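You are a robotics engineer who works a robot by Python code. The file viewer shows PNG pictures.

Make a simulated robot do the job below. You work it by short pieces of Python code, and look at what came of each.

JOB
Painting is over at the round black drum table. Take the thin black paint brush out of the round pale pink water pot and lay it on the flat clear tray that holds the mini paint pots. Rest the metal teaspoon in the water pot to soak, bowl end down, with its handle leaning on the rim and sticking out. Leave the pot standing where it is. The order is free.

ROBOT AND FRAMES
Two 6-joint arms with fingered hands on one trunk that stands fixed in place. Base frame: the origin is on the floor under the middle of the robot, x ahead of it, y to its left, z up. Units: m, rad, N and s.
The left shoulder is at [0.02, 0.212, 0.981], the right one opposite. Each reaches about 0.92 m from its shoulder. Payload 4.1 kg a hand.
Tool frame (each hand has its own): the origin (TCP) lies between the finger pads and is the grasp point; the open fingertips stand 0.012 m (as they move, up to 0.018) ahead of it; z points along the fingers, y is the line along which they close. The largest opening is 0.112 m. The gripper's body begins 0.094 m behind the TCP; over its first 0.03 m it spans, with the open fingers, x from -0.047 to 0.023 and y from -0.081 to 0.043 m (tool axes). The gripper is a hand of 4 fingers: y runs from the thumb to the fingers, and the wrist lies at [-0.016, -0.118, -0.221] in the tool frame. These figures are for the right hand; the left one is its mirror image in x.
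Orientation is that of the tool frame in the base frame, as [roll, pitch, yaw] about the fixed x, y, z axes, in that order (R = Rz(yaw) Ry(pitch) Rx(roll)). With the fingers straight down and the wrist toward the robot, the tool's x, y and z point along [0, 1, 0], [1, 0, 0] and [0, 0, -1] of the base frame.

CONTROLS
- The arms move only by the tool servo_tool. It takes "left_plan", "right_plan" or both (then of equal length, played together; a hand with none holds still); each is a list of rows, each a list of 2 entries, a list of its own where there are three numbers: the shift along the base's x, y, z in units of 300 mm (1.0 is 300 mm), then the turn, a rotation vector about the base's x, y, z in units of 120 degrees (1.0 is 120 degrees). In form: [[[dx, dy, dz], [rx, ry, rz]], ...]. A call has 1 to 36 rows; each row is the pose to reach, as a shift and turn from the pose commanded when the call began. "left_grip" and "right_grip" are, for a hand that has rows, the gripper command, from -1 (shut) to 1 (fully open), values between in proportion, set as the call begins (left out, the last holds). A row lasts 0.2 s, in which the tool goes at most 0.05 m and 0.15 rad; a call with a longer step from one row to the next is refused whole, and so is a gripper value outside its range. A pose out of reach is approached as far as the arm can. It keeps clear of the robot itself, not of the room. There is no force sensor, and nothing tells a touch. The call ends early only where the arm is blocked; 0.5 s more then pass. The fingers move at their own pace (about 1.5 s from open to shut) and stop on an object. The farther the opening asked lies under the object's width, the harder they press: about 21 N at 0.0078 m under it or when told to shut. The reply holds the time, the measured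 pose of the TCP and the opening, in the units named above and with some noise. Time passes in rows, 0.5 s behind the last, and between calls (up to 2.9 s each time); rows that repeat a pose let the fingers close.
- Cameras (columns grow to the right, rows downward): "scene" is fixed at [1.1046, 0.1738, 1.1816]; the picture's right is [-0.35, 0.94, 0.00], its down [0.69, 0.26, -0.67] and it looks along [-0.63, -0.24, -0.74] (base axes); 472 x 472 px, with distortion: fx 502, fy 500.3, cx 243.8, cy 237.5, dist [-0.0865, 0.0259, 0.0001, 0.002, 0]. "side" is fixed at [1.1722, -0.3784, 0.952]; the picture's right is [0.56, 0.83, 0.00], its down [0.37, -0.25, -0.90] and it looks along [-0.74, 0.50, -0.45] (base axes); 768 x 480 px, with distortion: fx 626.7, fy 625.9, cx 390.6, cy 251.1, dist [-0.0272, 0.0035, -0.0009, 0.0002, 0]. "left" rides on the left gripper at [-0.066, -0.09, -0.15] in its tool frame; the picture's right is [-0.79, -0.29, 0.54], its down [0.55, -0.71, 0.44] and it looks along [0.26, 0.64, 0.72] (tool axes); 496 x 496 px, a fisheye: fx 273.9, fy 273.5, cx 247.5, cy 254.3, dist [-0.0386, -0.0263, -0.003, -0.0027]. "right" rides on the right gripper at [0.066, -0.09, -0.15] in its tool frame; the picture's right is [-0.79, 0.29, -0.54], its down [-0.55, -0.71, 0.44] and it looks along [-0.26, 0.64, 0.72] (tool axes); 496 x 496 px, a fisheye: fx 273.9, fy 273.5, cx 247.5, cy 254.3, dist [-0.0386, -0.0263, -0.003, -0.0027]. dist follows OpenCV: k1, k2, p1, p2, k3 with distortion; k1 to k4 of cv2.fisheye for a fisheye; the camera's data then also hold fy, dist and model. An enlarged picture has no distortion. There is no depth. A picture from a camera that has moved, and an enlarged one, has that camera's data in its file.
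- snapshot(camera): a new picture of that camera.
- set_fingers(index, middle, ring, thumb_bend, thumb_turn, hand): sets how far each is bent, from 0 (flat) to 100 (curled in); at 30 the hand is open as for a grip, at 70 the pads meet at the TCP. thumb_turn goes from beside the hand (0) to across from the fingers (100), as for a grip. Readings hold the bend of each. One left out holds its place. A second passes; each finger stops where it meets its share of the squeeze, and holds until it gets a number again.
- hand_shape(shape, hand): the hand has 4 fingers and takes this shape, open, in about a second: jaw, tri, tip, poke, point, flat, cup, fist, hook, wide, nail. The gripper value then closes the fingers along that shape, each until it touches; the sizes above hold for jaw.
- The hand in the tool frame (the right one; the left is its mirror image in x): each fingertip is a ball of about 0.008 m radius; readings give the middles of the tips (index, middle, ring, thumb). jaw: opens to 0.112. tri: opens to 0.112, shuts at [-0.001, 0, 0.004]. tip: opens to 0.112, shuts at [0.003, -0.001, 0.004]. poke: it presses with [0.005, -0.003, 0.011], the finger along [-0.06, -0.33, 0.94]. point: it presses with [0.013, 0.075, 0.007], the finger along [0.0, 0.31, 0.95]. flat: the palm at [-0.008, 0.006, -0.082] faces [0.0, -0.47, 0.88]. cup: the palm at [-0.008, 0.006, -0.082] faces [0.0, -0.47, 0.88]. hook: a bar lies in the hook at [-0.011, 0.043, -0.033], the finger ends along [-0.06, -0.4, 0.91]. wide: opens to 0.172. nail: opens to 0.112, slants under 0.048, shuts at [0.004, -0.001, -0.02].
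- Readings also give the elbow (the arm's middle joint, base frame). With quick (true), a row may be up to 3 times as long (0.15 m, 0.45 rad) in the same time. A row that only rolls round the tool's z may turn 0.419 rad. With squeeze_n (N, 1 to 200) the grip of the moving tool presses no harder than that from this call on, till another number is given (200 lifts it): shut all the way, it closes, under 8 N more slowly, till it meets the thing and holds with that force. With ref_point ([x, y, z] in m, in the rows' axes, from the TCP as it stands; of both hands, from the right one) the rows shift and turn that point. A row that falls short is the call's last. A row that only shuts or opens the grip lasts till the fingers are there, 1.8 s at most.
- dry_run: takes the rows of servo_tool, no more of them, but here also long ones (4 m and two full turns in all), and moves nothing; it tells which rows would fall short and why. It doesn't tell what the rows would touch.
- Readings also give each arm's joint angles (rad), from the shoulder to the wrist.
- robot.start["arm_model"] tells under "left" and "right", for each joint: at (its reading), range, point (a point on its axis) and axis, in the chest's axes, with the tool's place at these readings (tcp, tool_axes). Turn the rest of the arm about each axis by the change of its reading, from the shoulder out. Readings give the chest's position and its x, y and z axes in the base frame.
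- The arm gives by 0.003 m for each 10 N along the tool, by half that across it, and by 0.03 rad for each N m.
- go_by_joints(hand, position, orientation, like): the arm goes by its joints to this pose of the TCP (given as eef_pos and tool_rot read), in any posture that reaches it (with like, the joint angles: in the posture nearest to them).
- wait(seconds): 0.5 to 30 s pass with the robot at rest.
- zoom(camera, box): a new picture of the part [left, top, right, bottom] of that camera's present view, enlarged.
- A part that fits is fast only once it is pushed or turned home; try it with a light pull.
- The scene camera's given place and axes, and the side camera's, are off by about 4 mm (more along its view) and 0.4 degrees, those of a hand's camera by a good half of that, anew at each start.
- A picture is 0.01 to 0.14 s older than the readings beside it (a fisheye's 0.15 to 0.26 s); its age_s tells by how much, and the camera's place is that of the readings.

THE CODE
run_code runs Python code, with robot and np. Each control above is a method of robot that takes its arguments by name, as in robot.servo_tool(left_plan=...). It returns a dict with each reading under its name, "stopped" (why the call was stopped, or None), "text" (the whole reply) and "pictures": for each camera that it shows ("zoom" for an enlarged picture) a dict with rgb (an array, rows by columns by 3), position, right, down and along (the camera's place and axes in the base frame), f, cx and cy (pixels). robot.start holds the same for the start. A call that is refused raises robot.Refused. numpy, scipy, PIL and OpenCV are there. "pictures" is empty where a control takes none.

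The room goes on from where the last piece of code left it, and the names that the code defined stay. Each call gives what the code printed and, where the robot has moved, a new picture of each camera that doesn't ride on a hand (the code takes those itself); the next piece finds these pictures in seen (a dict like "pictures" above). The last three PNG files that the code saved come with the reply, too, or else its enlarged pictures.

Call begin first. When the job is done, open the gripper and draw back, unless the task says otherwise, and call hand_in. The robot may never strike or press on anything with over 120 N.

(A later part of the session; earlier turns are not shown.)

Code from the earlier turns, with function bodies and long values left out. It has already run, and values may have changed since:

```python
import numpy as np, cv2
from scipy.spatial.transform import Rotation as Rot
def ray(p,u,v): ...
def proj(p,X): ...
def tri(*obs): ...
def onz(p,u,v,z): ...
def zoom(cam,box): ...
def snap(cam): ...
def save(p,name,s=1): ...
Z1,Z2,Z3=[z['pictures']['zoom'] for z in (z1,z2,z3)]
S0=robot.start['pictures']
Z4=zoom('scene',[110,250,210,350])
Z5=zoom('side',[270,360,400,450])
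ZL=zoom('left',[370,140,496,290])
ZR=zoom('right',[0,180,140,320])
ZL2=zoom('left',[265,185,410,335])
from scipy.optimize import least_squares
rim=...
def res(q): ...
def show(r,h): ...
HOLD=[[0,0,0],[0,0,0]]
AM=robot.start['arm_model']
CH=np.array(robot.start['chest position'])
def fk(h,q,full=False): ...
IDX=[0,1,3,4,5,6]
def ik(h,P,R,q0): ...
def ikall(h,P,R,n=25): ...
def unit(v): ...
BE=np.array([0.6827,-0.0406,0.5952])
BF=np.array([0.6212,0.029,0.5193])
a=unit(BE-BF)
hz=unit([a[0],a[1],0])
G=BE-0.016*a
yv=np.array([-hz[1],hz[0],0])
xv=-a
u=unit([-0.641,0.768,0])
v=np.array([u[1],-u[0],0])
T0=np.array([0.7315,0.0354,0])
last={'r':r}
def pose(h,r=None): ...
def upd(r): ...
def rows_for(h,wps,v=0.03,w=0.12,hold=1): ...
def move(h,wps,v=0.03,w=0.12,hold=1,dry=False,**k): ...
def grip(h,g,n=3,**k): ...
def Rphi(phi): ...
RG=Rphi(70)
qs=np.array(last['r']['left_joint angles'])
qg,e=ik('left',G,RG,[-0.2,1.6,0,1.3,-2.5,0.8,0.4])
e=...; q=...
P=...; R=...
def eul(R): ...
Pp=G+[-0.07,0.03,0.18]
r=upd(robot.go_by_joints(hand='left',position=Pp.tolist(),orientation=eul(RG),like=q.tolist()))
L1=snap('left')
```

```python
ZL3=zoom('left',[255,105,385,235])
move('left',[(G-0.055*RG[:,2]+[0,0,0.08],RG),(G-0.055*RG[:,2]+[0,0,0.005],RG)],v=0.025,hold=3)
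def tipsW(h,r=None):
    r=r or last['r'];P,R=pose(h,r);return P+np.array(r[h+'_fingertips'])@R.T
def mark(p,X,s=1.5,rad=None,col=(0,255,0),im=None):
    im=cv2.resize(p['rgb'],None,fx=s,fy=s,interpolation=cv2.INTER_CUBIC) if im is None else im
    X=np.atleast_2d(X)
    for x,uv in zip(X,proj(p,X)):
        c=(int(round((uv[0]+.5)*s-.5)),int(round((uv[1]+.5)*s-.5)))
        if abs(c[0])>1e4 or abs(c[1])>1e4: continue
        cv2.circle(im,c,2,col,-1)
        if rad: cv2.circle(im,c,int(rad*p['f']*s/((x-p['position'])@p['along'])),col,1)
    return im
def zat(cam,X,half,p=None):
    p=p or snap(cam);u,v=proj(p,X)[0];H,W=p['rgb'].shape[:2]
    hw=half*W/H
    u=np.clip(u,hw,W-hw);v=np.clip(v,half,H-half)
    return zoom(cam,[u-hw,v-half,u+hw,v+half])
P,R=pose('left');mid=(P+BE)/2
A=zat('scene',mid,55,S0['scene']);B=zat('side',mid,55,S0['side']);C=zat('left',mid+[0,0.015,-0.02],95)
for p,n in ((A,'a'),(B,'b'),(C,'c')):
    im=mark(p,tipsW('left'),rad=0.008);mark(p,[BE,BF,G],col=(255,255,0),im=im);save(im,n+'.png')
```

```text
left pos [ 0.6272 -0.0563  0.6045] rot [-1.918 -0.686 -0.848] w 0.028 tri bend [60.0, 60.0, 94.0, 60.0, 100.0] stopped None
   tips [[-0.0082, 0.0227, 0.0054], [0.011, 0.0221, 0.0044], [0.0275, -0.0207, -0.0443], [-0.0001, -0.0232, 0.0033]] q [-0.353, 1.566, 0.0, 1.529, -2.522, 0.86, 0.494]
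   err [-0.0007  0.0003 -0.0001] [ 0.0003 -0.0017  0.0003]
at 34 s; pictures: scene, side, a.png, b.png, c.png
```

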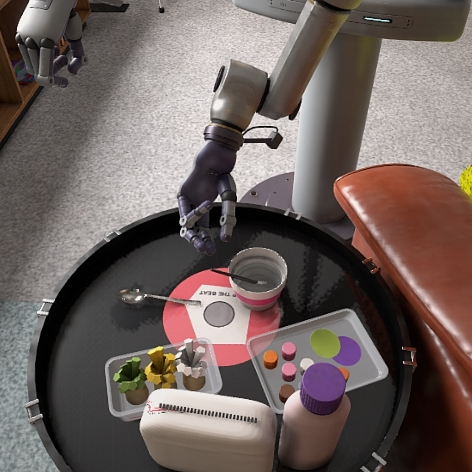

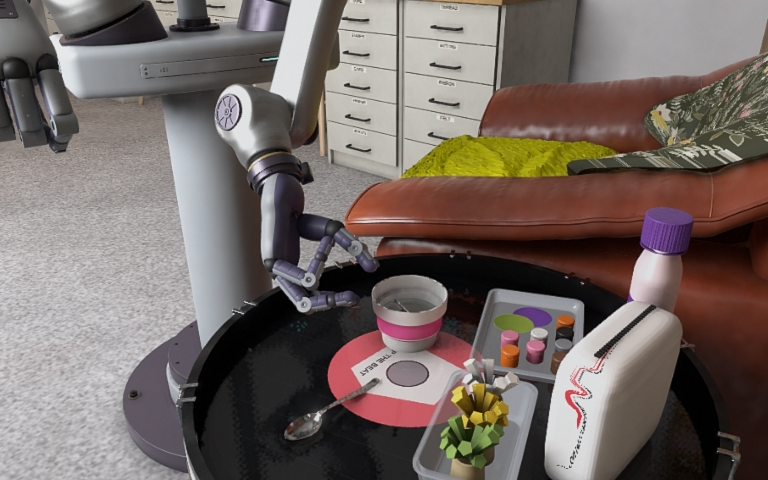

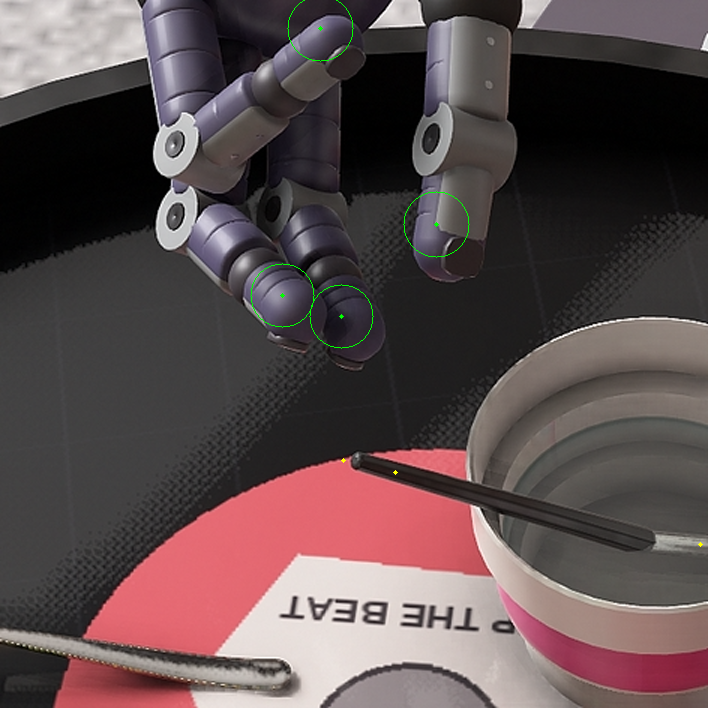

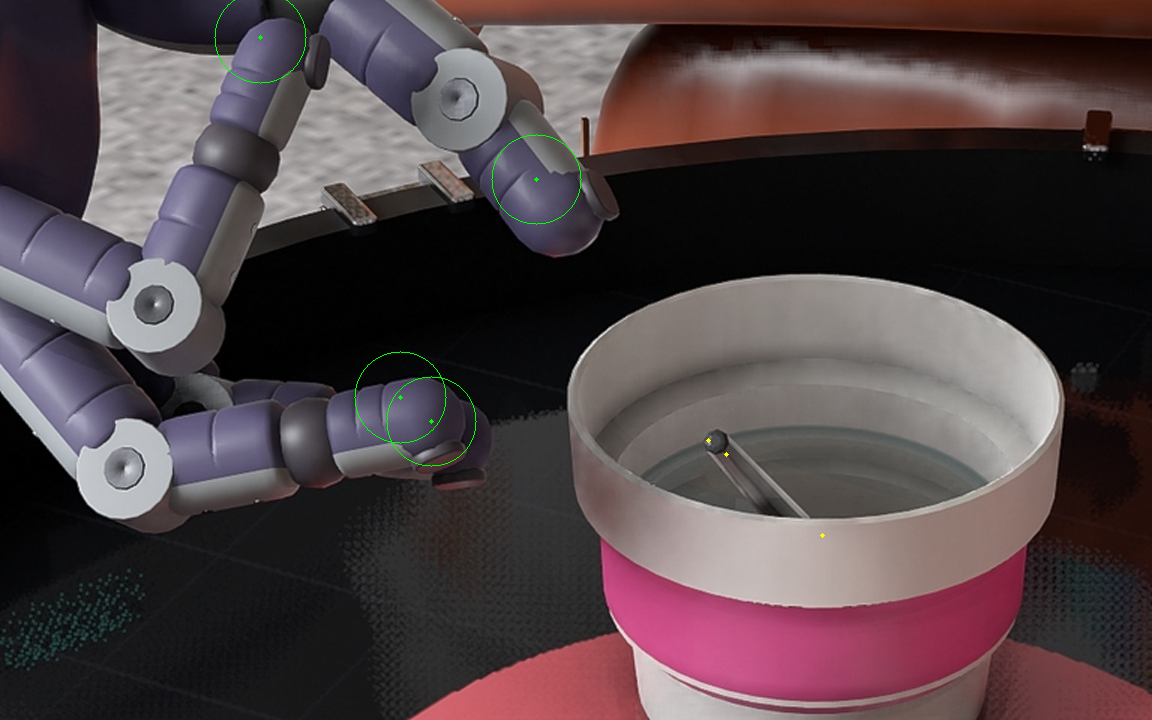

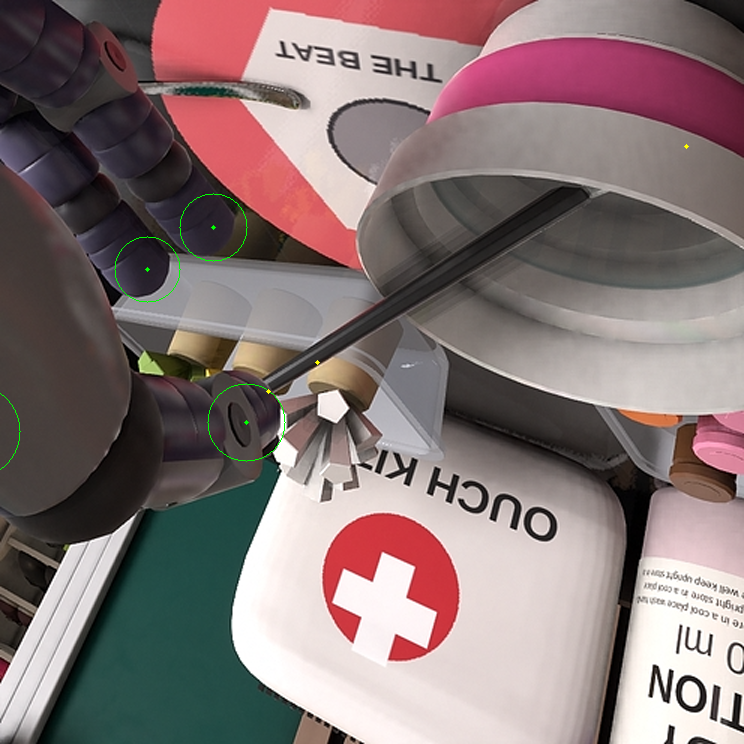

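```python
A1,B1,C1=A,B,C
C2=zat('left',[0.71,0.12,0.50],75)
B2=zoom('side',[450,275,610,385])
save(ZL3,'a.png',1.5);save(C2,'b.png',1.5);save(B2,'c.png',1.5)
PL_low=pose('left')
```

```text
at 34 s; pictures: a.png, b.png, c.png
```

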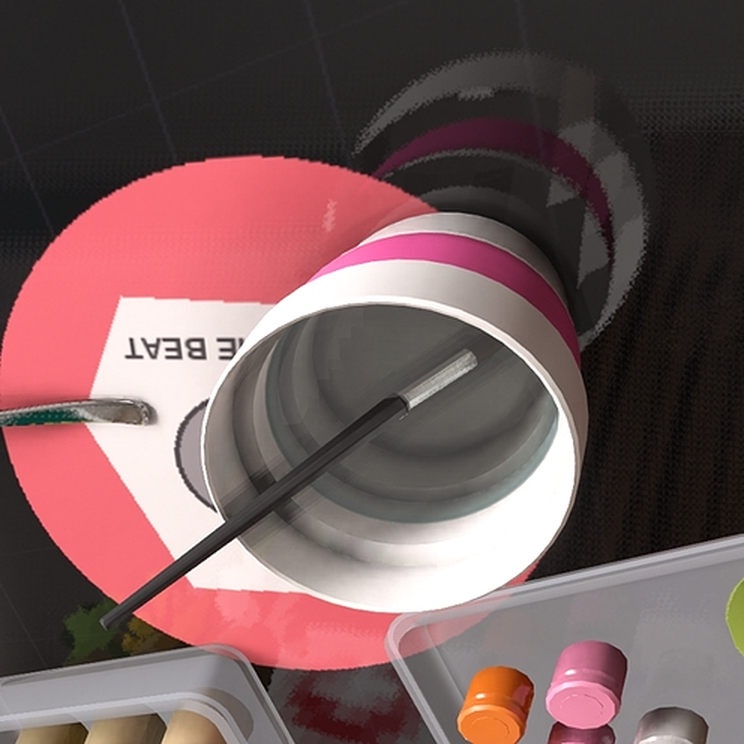

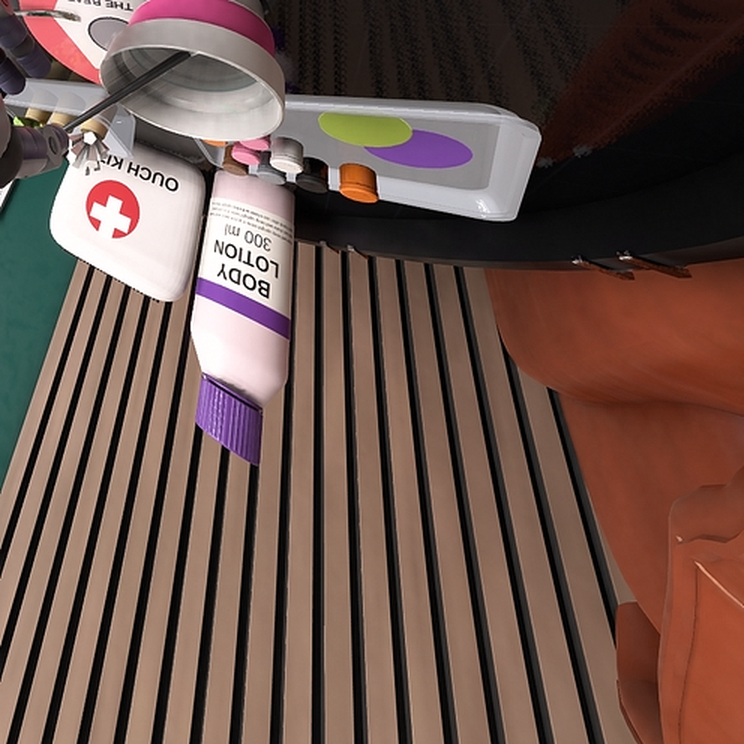

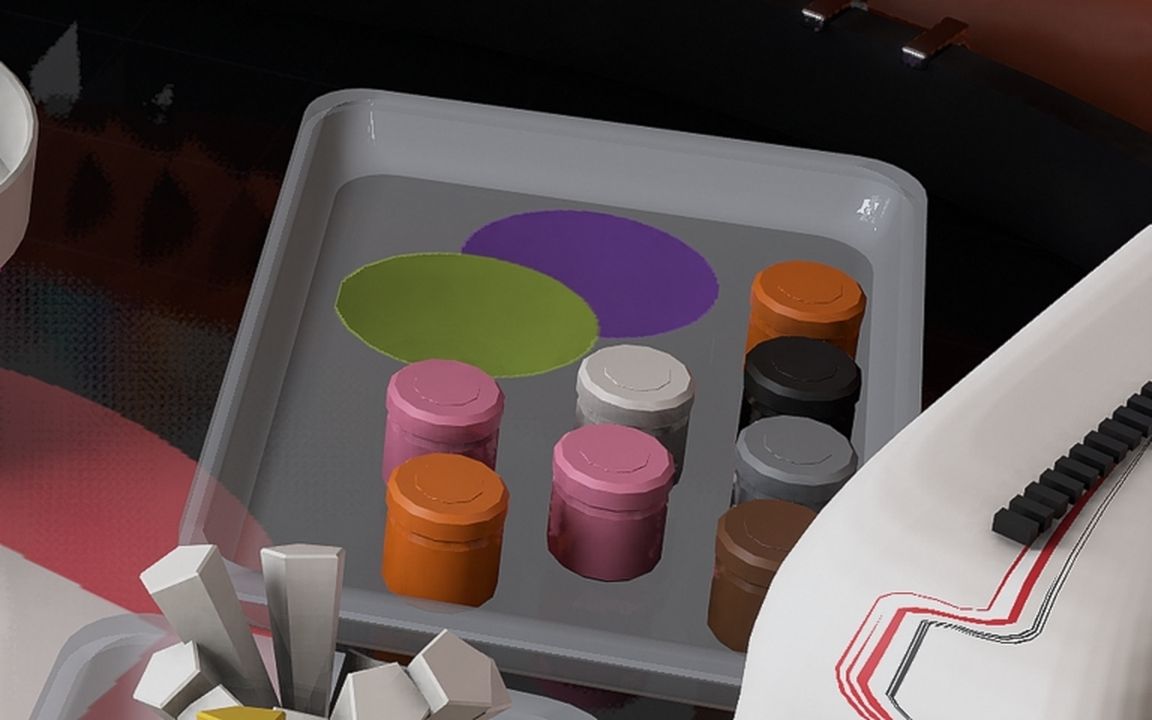

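```python
def o(p,cam,u,v,s=1.5): return (p,cam,(u+.5)/s-.5,(v+.5)/s-.5)
LM={
'bend':[o(Z1,'scene',86,156,1),o(Z2,'side',321,201,1),o(ZL,'left',277,301),o(ZR,'right',617,295),o(ZL3,'left',107,623),o(A1,'scene',358,461),o(B1,'side',716,441)],
'fer0':[o(Z1,'scene',266,204,1),o(ZL,'left',228,518),o(ZR,'right',394,371),o(ZL3,'left',404,402),o(A1,'scene',654,541)],
'fer1':[o(Z1,'scene',302,208,1),o(ZL,'left',219,556),o(ZR,'right',343,383),o(ZL3,'left',473,359)],
'hex1':[o(Z4,'scene',653,240),o(Z5,'side',469,42,1),o(ZL,'left',388,427),o(ZR,'right',622,486),o(ZL3,'left',121,296),o(C1,'left',272,9),o(A1,'scene',299,554)],
'hex2':[o(ZL,'left',143,369),o(ZR,'right',679,303),o(ZL3,'left',193,587),o(Z4,'scene',624,657)],
'hex3':[o(ZL,'left',70,458),o(ZR,'right',534,260),o(ZL2,'left',618,159),o(Z1,'scene',221,448,1)],
'or1':[o(Z3,'scene',105,221,1),o(ZL2,'left',434,165),o(ZR,'right',475,151),o(B2,'side',448,483),o(ZL3,'left',492,723)],
'pk1':[o(Z3,'scene',153,199,1),o(ZL2,'left',415,246),o(ZR,'right',392,146),o(B2,'side',445,388),o(ZL3,'left',581,707)],
'pk2':[o(Z3,'scene',153,253,1),o(ZL2,'left',335,201),o(ZR,'right',429,102),o(B2,'side',613,454)],
'wh':[o(Z3,'scene',200,242,1),o(ZL2,'left',300,268),o(ZR,'right',352,85),o(B2,'side',635,373)],
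'or2':[o(ZL2,'left',179,355),o(ZR,'right',236,18),o(B2,'side',808,288)],
'green':[o(Z3,'scene',246,188,1),o(ZL2,'left',373,447),o(ZR,'right',206,157),o(B2,'side',467,315),o(C2,'left',365,129)],
'purple':[o(ZL2,'left',284,491),o(ZR,'right',131,106),o(B2,'side',589,274),o(C2,'left',420,148)],
'spend':[o(Z4,'scene',648,372),o(Z5,'side',612,98,1),o(ZR,'right',641,415),o(ZL3,'left',149,412),o(C1,'left',301,100)],
'neck':[o(Z4,'scene',258,319),o(Z5,'side',308,278,1),o(ZL,'left',420,260)],
}
CAMS=['scene','side','left','right']
def corr(p,c):
    R=np.array([p['right'],p['down'],p['along']]);d=dict(p)
    d['position']=np.array(p['position'])+c[:3]@R
    R2=Rot.from_rotvec(c[3:]).as_matrix().T@R
    d['right'],d['down'],d['along']=R2
    return d
def bundle(LM):
    names=list(LM);X0=[tri(*[(p,u,v) for p,c,u,v in LM[n]])[0] for n in names]
    sig={'scene':[.003,.003,.005]+[.005]*3,'side':[.003,.003,.005]+[.005]*3,'left':[.0016,.0016,.0025]+[.003]*3,'right':[.0016,.0016,.0025]+[.003]*3}
    def f(x):
        r=[]
        for i,c in enumerate(CAMS): r+=list(x[6*i:6*i+6]/np.array(sig[c]))
        for j,n in enumerate(names):
            X=x[24+3*j:27+3*j]
            for p,c,u,v in LM[n]:
                i=CAMS.index(c);pp=corr(p,x[6*i:6*i+6]);d=(X-pp['position'])@pp['along']
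                r+=list((proj(pp,X)[0]-[u,v])*d/p['f']/0.0007)
        return np.array(r)
    s=least_squares(f,np.r_[np.zeros(24),np.ravel(X0)],loss='soft_l1',x_scale=0.003)
    print('rms',np.sqrt(np.mean(s.fun[24:]**2))*0.7,'mm')
    return {c:s.x[6*i:6*i+6] for i,c in enumerate(CAMS)},{n:s.x[24+3*j:27+3*j] for j,n in enumerate(names)}
CC,PT=bundle(LM)
for k,v_ in CC.items(): print(k,v_)
for k,v_ in PT.items(): print(k,v_)
ims=[]
for p,c,n in ((A1,'scene','a'),(B1,'side','b'),(C1,'left','c')):
    pp=corr(p,CC[c]);im=mark(pp,tipsW('left'),rad=0.008);mark(pp,[PT['bend'],PT['fer0'],PT['fer1']],col=(255,255,0),im=im);save(im,n+'.png')
```

```text
rms 0.437473166241966 mm
scene [-0.0007 -0.0012 -0.001   0.004  -0.0036 -0.0014]
side [-0.     -0.0002  0.0012  0.0049 -0.0058 -0.0064]
left [ 0.0012  0.0002 -0.0002  0.0004  0.0011  0.0015]
right [-0.0013 -0.0007 -0.     -0.0013 -0.0012 -0.0009]
bend [ 0.6796 -0.0412  0.5975]
fer0 [0.6304 0.0152 0.5331]
fer1 [0.6197 0.0276 0.5233]
hex1 [ 0.6438 -0.0793  0.4997]
hex2 [ 0.7525 -0.038   0.5003]
hex3 [0.7268 0.0309 0.4992]
or1 [0.747  0.0779 0.5257]
pk1 [0.7243 0.0989 0.5261]
pk2 [0.757  0.109  0.5264]
wh [0.7409 0.1317 0.5267]
or2 [0.7384 0.1811 0.5261]
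green [0.6832 0.1463 0.5033]
purple [0.6852 0.1789 0.5026]
spend [ 0.6806 -0.0644  0.5013]
neck [ 0.7071 -0.1522  0.5123]
at 34 s; pictures: a.png, b.png, c.png
```

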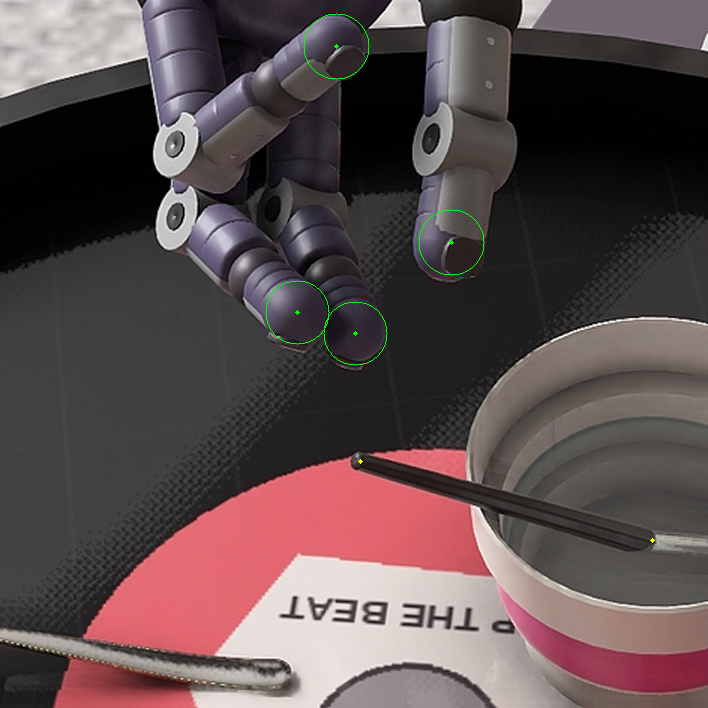

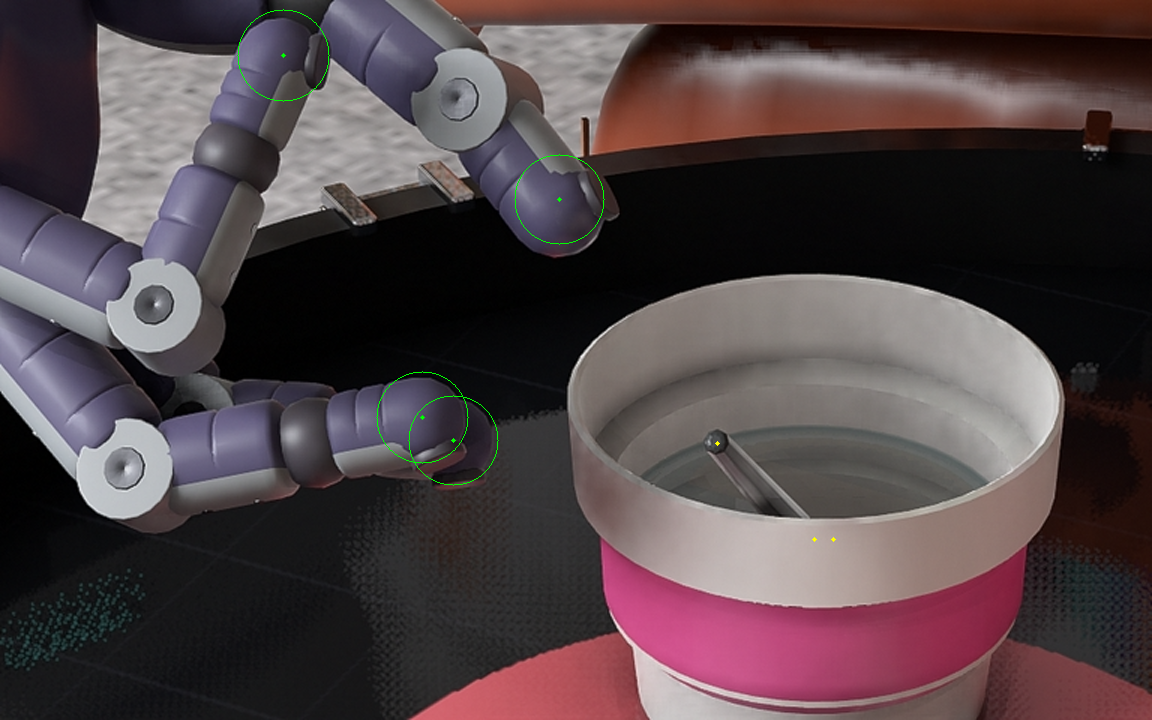

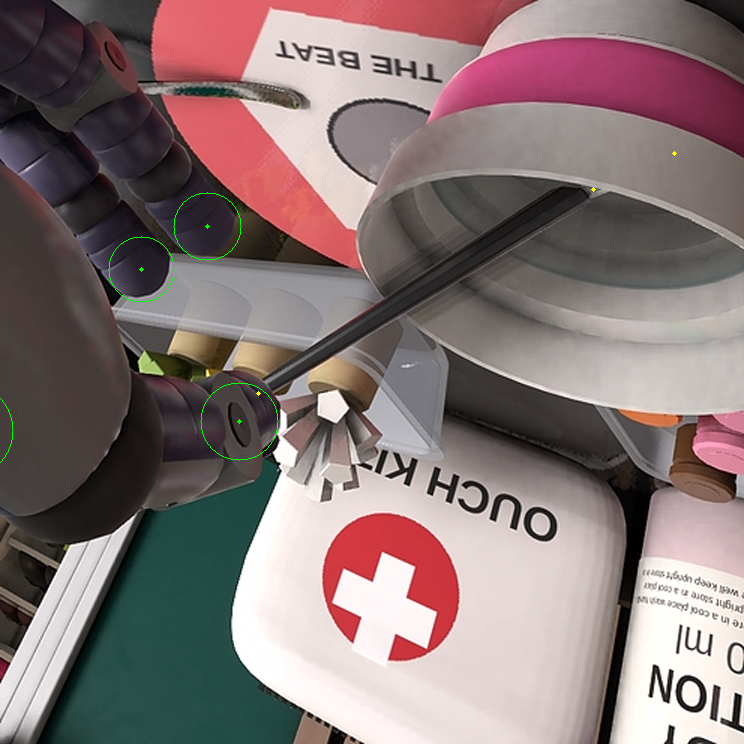

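```python
rimc=[(corr(p,CC[c]),pts) for (p,pts),c in zip(rim,['scene','side','left','right'])]
rimc.append((corr(ZL3,CC['left']),[(u/1.5,v/1.5) for u,v in [(202,440),(380,299),(575,480),(400,612)]]))
def res(q):
    r=[]
    for p,pts in rimc:
        for u,v in pts:
            X=onz(p,u,v,q[2]); r.append(np.hypot(X[0]-q[0],X[1]-q[1])-q[3])
    return r
f=least_squares(res,[0.65,0.03,0.56,0.045]);POT=f.x;print(f.x,np.round(f.fun,4))
BE=PT['bend'];BF=PT['fer1'];a=unit(BE-BF);RG=Rphi(70);print(a,np.linalg.norm(BE-BF))
G=BE-0.020*a-0.0025*RG[:,2]
move('left',[(G-0.03*RG[:,2],RG),(G,RG)],v=0.012,hold=3)
def look(h,X,half=45,halfc=80,extra=None,s=1.5,cams=None):
    out=[]
    for cam,n in zip(cams or ('scene','side',h),'abc'):
        p=zat(cam,X,half if cam in('scene','side') else halfc,S0[cam] if cam in('scene','side') else None)
        pp=corr(p,CC[cam]);im=mark(pp,tipsW(h),s=s)
        if extra is not None: mark(pp,extra,s=s,col=(255,255,0),im=im)
        save(im,n+'.png');out.append(pp)
    return out
V=look('left',G,extra=[BE,BF])
```

```text
[0.6294 0.0154 0.5656 0.0464] [ 0.0006  0.0002 -0.0008 -0.0005  0.0005  0.0002 -0.0011 -0.0007 -0.0002
  0.0004 -0.0002  0.0002 -0.0006  0.0007  0.0003 -0.0005  0.0005 -0.0004
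 -0.0003  0.001  -0.0005  0.0011 -0.0008  0.0011 -0.0004 -0.0009  0.0002
  0.0008]
[ 0.5094 -0.5852  0.6309] 0.11766876526179454
left pos [ 0.6669 -0.0314  0.5858] rot [-1.929 -0.684 -0.85 ] w 0.028 tri bend [60.0, 60.0, 94.0, 60.0, 100.0] stopped None
   tips [[-0.0082, 0.0227, 0.0054], [0.011, 0.0221, 0.0044], [0.0275, -0.0207, -0.0443], [-0.0001, -0.0232, 0.0033]] q [-0.258, 1.609, 0.0, 1.379, -2.573, 0.756, 0.424]
   err [-0.0004 -0.0008  0.0002] [-0.0057  0.0045 -0.0012]
at 35 s; pictures: scene, side, a.png, b.png, c.png
```

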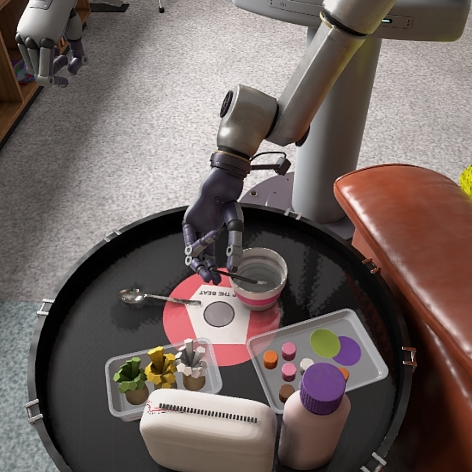

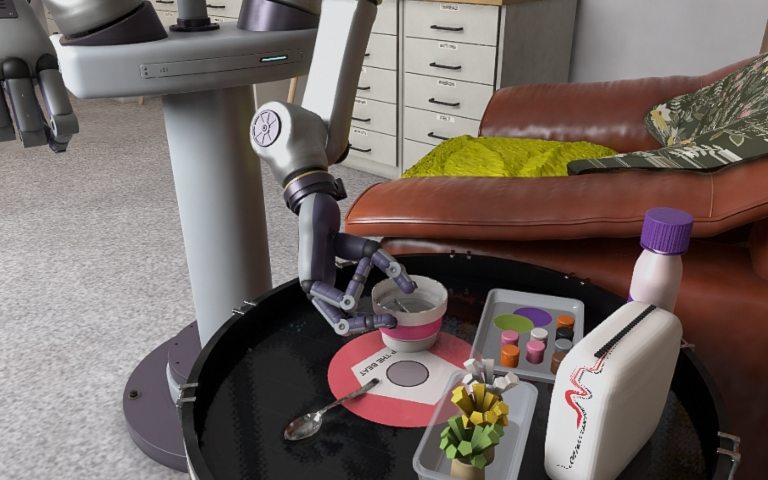

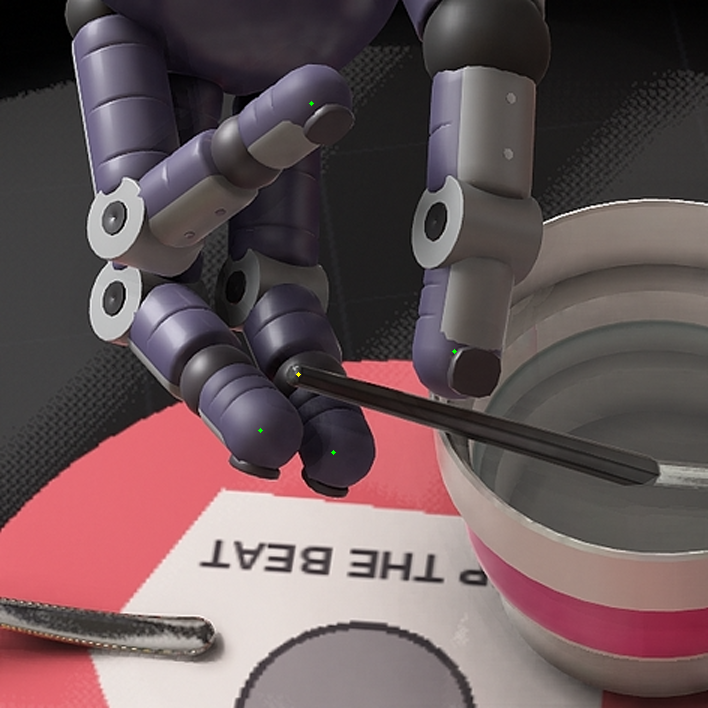

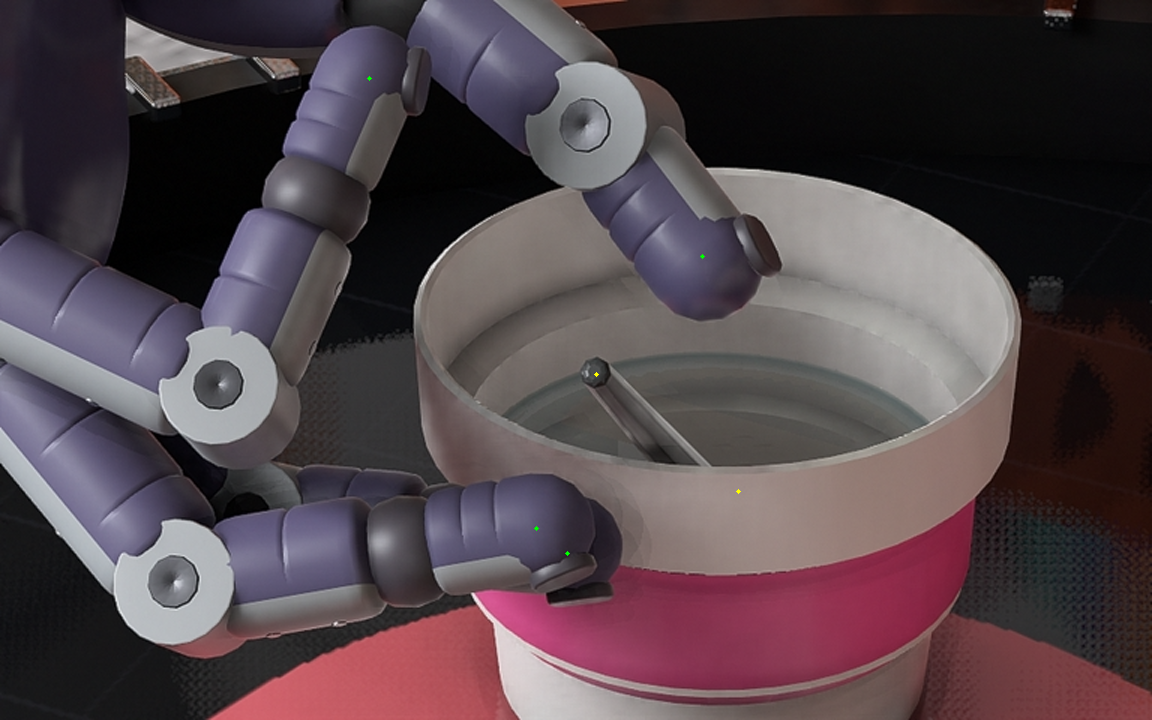

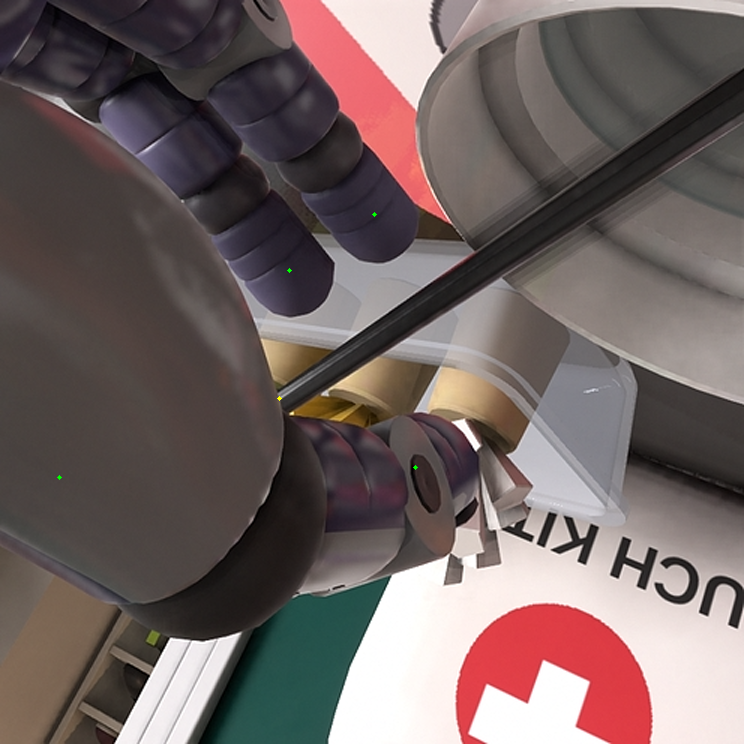

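```python
grip('left',-0.78,3)
grip('left',-1,8,squeeze_n=7)
V=look('left',G,extra=[BE,BF])
```

```text
left pos [ 0.6669 -0.0314  0.5859] rot [-1.928 -0.684 -0.852] w 0.0128 tri bend [66.0, 66.0, 94.0, 66.0, 100.0] stopped None
   tips [[-0.0071, 0.0142, 0.0036], [0.0114, 0.0146, 0.0036], [0.0268, -0.0209, -0.0453], [-0.0005, -0.0142, 0.003]] q [-0.258, 1.609, 0.0, 1.379, -2.573, 0.756, 0.424]
left pos [ 0.6669 -0.0314  0.5859] rot [-1.928 -0.684 -0.852] w 0.0016 tri bend [70.0, 70.0, 100.0, 68.0, 100.0] stopped None
   tips [[-0.0072, 0.0085, 0.0047], [0.011, 0.0069, 0.0044], [0.0276, -0.0238, -0.0625], [-0.0002, -0.0108, 0.003]] q [-0.258, 1.609, 0.0, 1.379, -2.573, 0.756, 0.424]
at 40 s; pictures: scene, side, a.png, b.png, c.png
```

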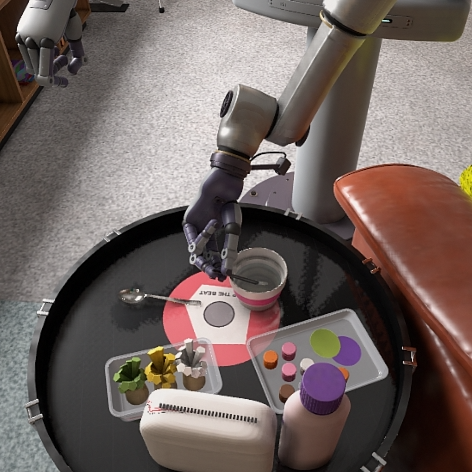

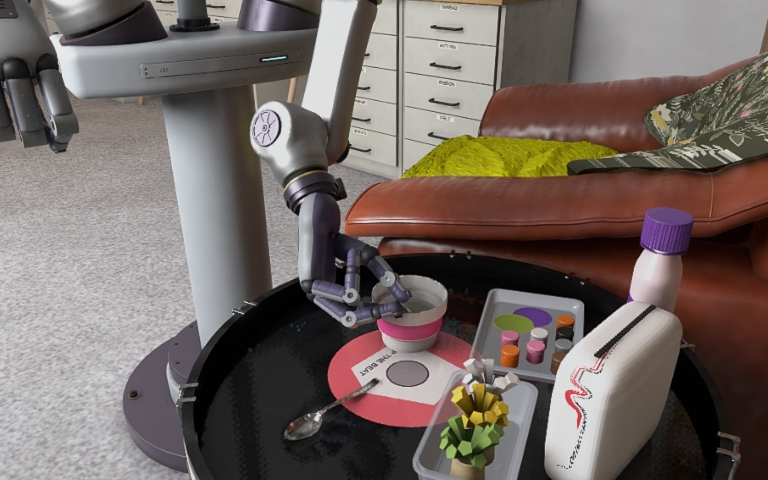

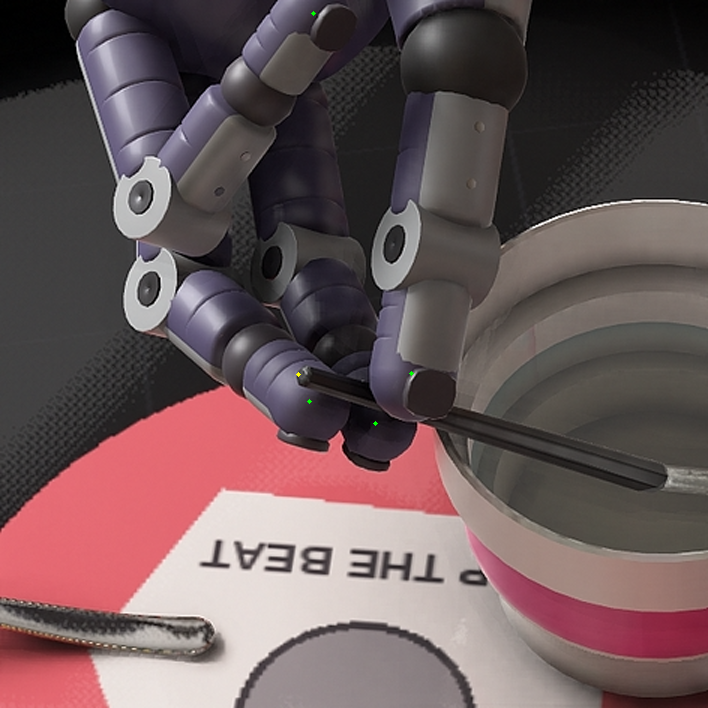

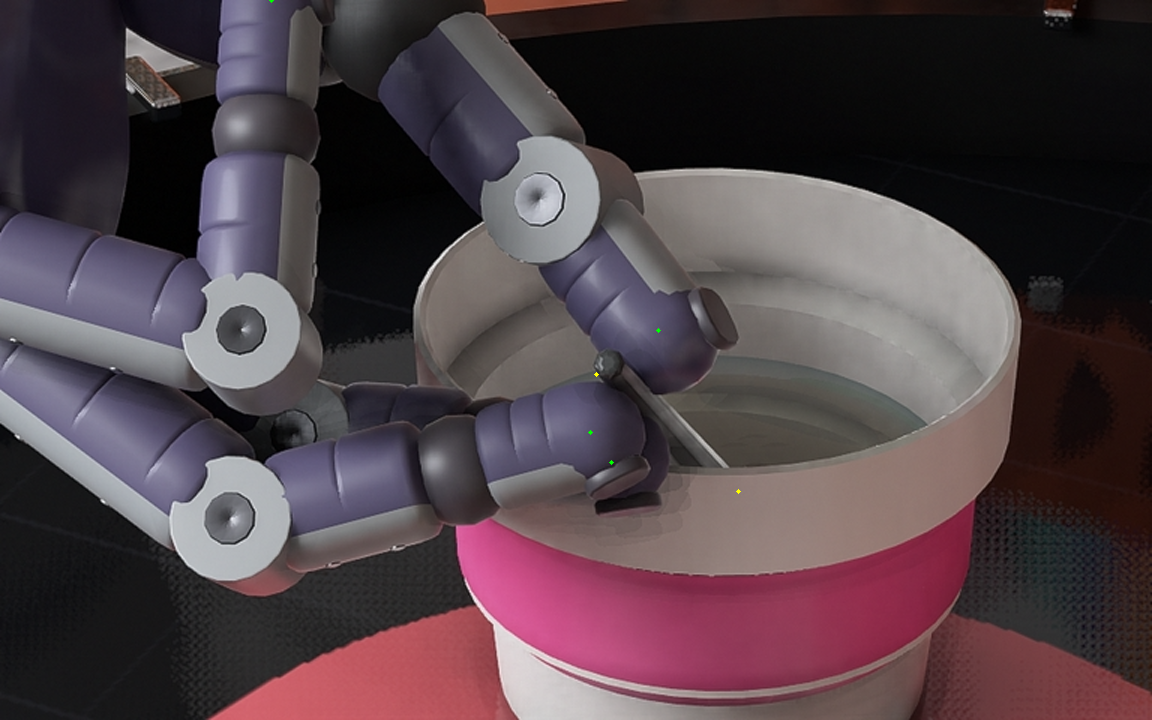

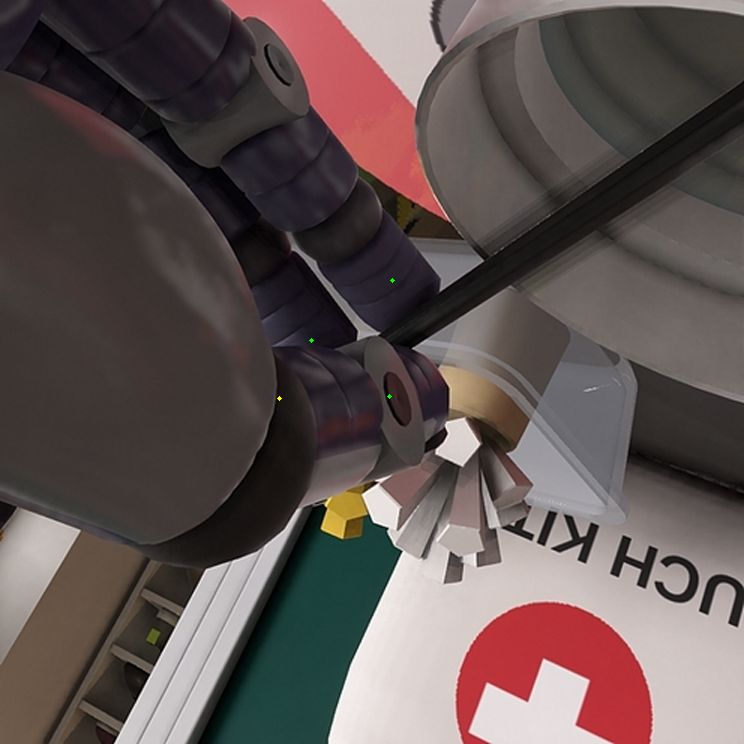

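```python
P,R=pose('left')
move('left',[(P+0.02*a+[0,0,0.012],RG),(P+0.03*a+[0,0,0.085],RG)],v=0.01,hold=3)
P,R=pose('left')
V=look('left',P-0.05*a,half=65,halfc=110)
```

```text
left pos [ 0.6845 -0.049   0.6902] rot [-1.915 -0.677 -0.857] w 0.0016 tri bend [70.0, 70.0, 100.0, 68.0, 100.0] stopped None
   tips [[-0.0067, 0.0063, 0.005], [0.011, 0.0069, 0.0044], [0.0276, -0.0238, -0.0625], [-0.0002, -0.0108, 0.003]] q [-0.367, 1.405, 0.0, 1.489, -2.379, 0.705, 0.3]
   err [ 0.0023 -0.      0.0004] [0.0068 0.0009 0.0006]
at 43 s; pictures: scene, side, a.png, b.png, c.png
```

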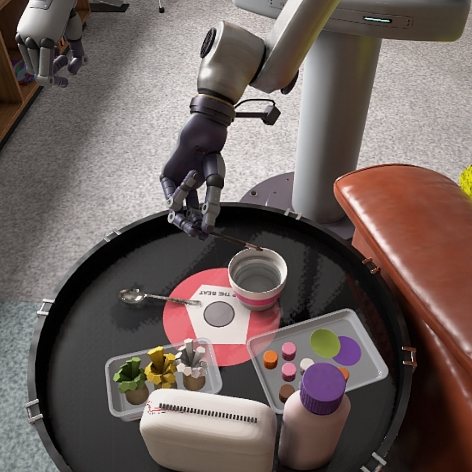

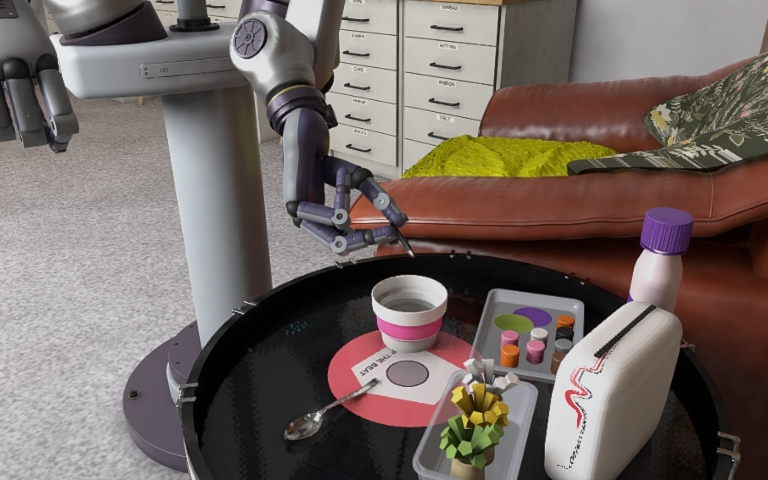

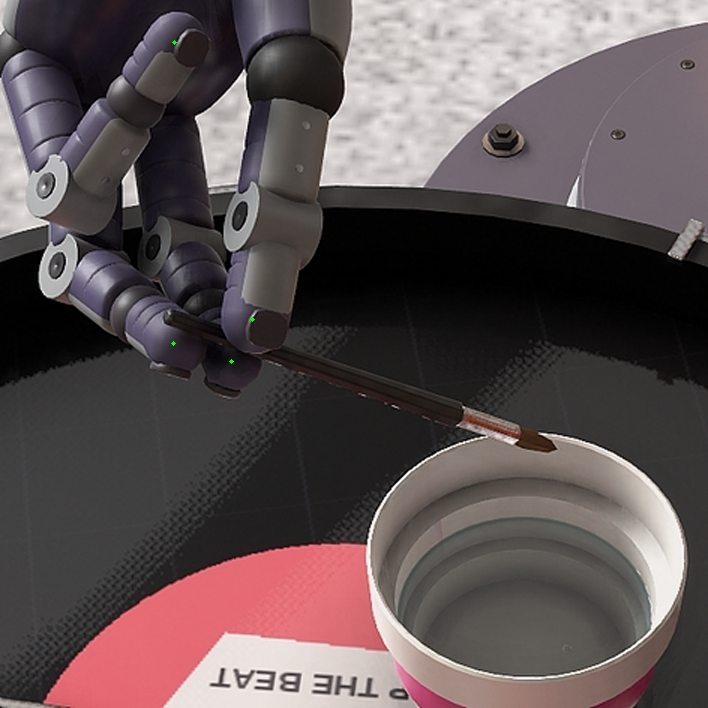

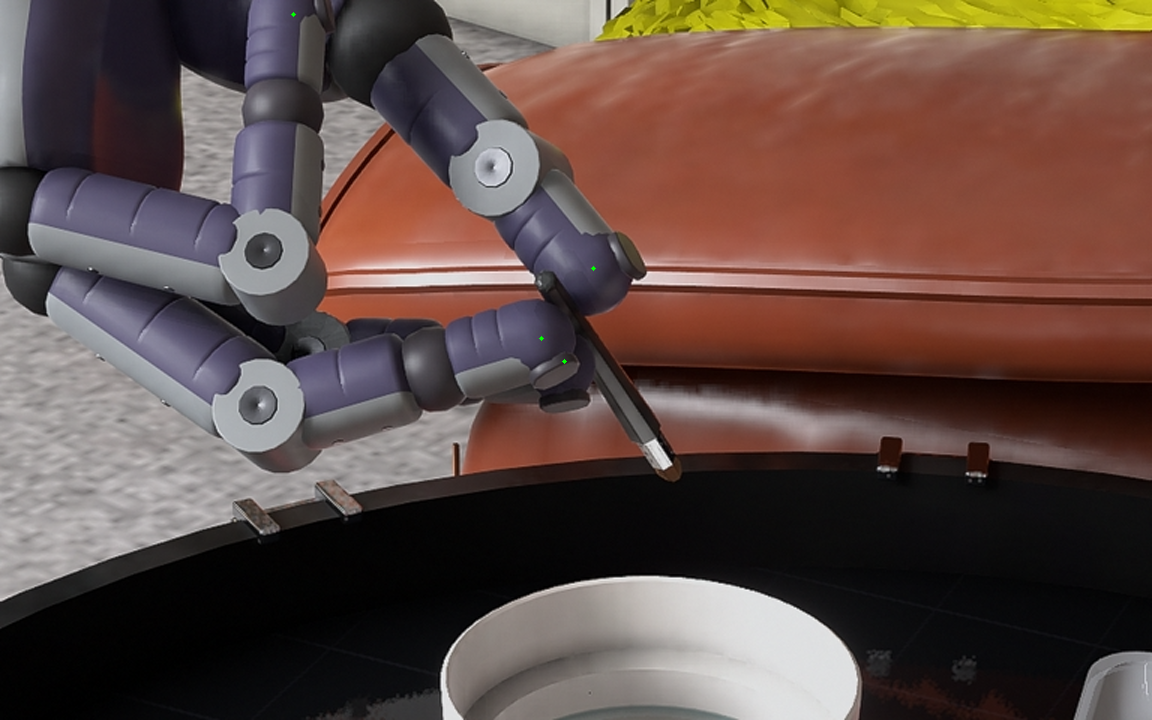

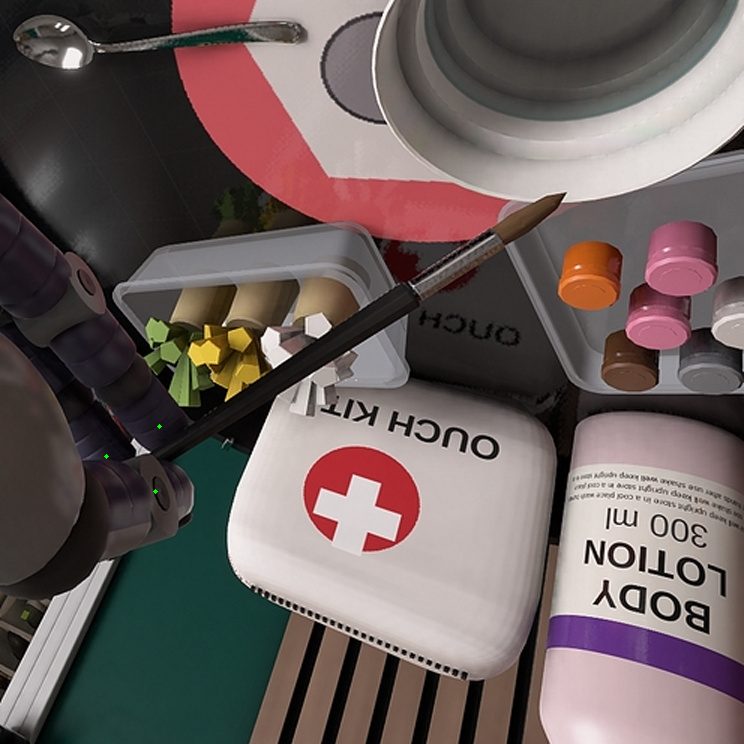

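```python
def t3(V,pts,s=1.5):
    return tri(*[(p,(uv[0]+.5)/s-.5,(uv[1]+.5)/s-.5) for p,uv in zip(V,pts) if uv is not None])
P,R=pose('left')
tipW,e1=t3(V,[(557,449),(674,481),(566,194)]);f0,e2=t3(V,[(462,416),(650,443),(415,292)]);eW,e3=t3(V,[(171,317),(544,283),None])
print(e1,e2,e3)
bt,bf,be=[(X-P)@R for X in (tipW,f0,eW)];print('tool',bt,bf,be,np.linalg.norm(bt-be))
# top-down rectified tray from left camera start zoom
def ortho(p,c,ex,ey,z,size=(0.22,0.16),res=0.0003):
    nx,ny=int(size[0]/res),int(size[1]/res)
    gx,gy=np.meshgrid((np.arange(nx)-nx/2)*res,(ny/2-np.arange(ny))*res)
    X=np.array([c[0],c[1],z])+gx[...,None]*ex+gy[...,None]*ey
    uv=proj(p,X.reshape(-1,3)).reshape(ny,nx,2).astype(np.float32)
    return cv2.remap(p['rgb'],uv[...,0],uv[...,1],cv2.INTER_CUBIC)
pl=corr(ZL2,CC['left']);ps=corr(Z3,CC['scene']);pb=corr(B2,CC['side']);pr=corr(ZR,CC['right'])
print('near edge',[onz(pl,u_/1.5,v_/1.5,0.516) for u_,v_ in [(604,165),(523,402),(441,637)]])
print('floor edge near',[onz(pl,u_/1.5,v_/1.5,0.503) for u_,v_ in [(573,205),(425,615)]])
print('floor edge left',[onz(pl,u_/1.5,v_/1.5,0.503) for u_,v_ in [(128,542),(385,632)]])
print('floor edge right',[onz(pl,u_/1.5,v_/1.5,0.503) for u_,v_ in [(320,155),(550,170)]])
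print(t3([ps,pl,pr],[(46*1.5,181*1.5),(598,132),(532,239)]),t3([ps,pl,pb],[(314*1.5,100*1.5),(425,652),(325,96)]))
```

```text
[0.0005, 0.0014, 0.0012] [0.0016, 0.0021, 0.0013] [0.0003, 0.0003]
tool [-0.1188  0.0021  0.0058] [-0.0808  0.0012  0.0063] [ 0.0176 -0.0012  0.0023] 0.13652405656300345
near edge [array([0.7184, 0.0401, 0.516 ]), array([0.6652, 0.1034, 0.516 ]), array([0.6178, 0.1605, 0.516 ])]
floor edge near [array([0.7197, 0.0512, 0.503 ]), array([0.6293, 0.1613, 0.503 ])]
floor edge left [array([0.6996, 0.2327, 0.503 ]), array([0.6305, 0.1738, 0.503 ])]
floor edge right [array([0.7951, 0.1002, 0.503 ]), array([0.7354, 0.0483, 0.503 ])]
(array([0.729 , 0.0338, 0.5151]), [0.0011, 0.0011, 0.0013]) (array([0.6161, 0.1682, 0.5153]), [0.0021, 0.0018, 0.0004])
at 43 s; pictures: none, as the robot has not moved
```

```python
u=unit([-0.641,0.767,0]);v=np.array([u[1],-u[0],0]);O=np.array([0.7184,0.0401,0]);Z=np.array([0,0,1.])
def TR(uu,vv,z): return O+uu*u+vv*v+z*Z
def place_pose(bt,be,tipw,gw):
    # brush frame in tool
    d=unit(bt-be);g=be+d*(0-be[0])/d[0]
    z=unit(np.array([0,0,1.])-d*d[2]);Ft=np.c_[d,np.cross(z,d),z]
    dw=unit(tipw-gw);zw=unit(-Z-dw*(-dw[2]));Fw=np.c_[dw,np.cross(zw,dw),zw]
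    R=Fw@Ft.T
    return gw-R@g,R
PP,RP=place_pose(bt,be,TR(0.008,0.0155,0.5065),TR(0.1255,0.036,0.5155));print(PP,RP.T,PP+RP@bt,PP+RP@be)
qs=np.array(last['r']['left_joint angles'])
q1,e=ik('left',PP+[0,0,0.13],RP,[0,1.4,0,1.4,-1.97,0.75,2.4]);print(q1,e, ik('left',PP,RP,q1))
wps=[]
for t in np.linspace(0,1,11)[1:]:
    P,R,pts=fk('left',qs+(q1-qs)*t,True);wps.append((P,R));print(round(t,2),P,'tip',P+R@bt,'cam',P+R@[-0.066,-0.09,-0.15])
print('bottle top',tri((corr(S0['scene'],CC['scene']),323,381),(corr(S0['side'],CC['side']),669,215)))
d=move('left',wps,v=0.03,w=0.13,dry=True)
```

```text
[0.6663 0.1598 0.5183] [[-0.478   0.8769  0.0495]
 [ 0.878   0.4787 -0.0012]
 [-0.0247  0.0429 -0.9988]] [0.7248 0.0568 0.5066] [0.6567 0.1747 0.5168]
[-0.0703  1.2133  0.      1.5975 -1.9363  0.713   2.2676] 5.753661373693506e-10 (array([ 0.0289,  1.5167,  0.    ,  1.3428, -2.0972,  0.707 ,  2.3548]), np.float64(1.2809019386987419e-08))
0.1 [ 0.6837 -0.0194  0.6825] tip [0.6149 0.0263 0.5969] cam [ 0.5085 -0.0132  0.7474]
0.2 [0.6812 0.007  0.6753] tip [0.6047 0.0239 0.5857] cam [ 0.5082 -0.0116  0.7438]
0.3 [0.6777 0.0308 0.6685] tip [0.6003 0.0179 0.5791] cam [ 0.5114 -0.0116  0.7428]
0.4 [0.6738 0.0523 0.6624] tip [0.6023 0.0105 0.577 ] cam [ 0.5186 -0.0119  0.7445]
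0.5 [0.6703 0.0718 0.6573] tip [0.6112 0.004  0.5793] cam [ 0.5297 -0.011   0.7487]
0.6 [0.6674 0.0899 0.6532] tip [0.6266 0.0009 0.5856] cam [ 0.5445 -0.0075  0.7551]
0.7 [0.6655 0.107  0.6502] tip [0.6473 0.0032 0.5952] cam [ 0.5623 -0.0002  0.7634]
0.8 [0.6648 0.1239 0.6485] tip [0.6719 0.0125 0.6074] cam [0.5821 0.0118 0.7732]
0.9 [0.6651 0.1413 0.6479] tip [0.6985 0.0302 0.6215] cam [0.6026 0.0292 0.7838]
1.0 [0.6663 0.1598 0.6483] tip [0.7248 0.0568 0.6366] cam [0.6226 0.0524 0.7949]
bottle top (array([0.8567, 0.1636, 0.7142]), [0.0011, 0.0011])
every row is in reach
left fingertips at the last pose, as now bent (base frame): [[0.674, 0.158, 0.643], [0.666, 0.174, 0.645], [0.632, 0.171, 0.713], [0.655, 0.155, 0.645]]
at 43 s; pictures: scene, side
```

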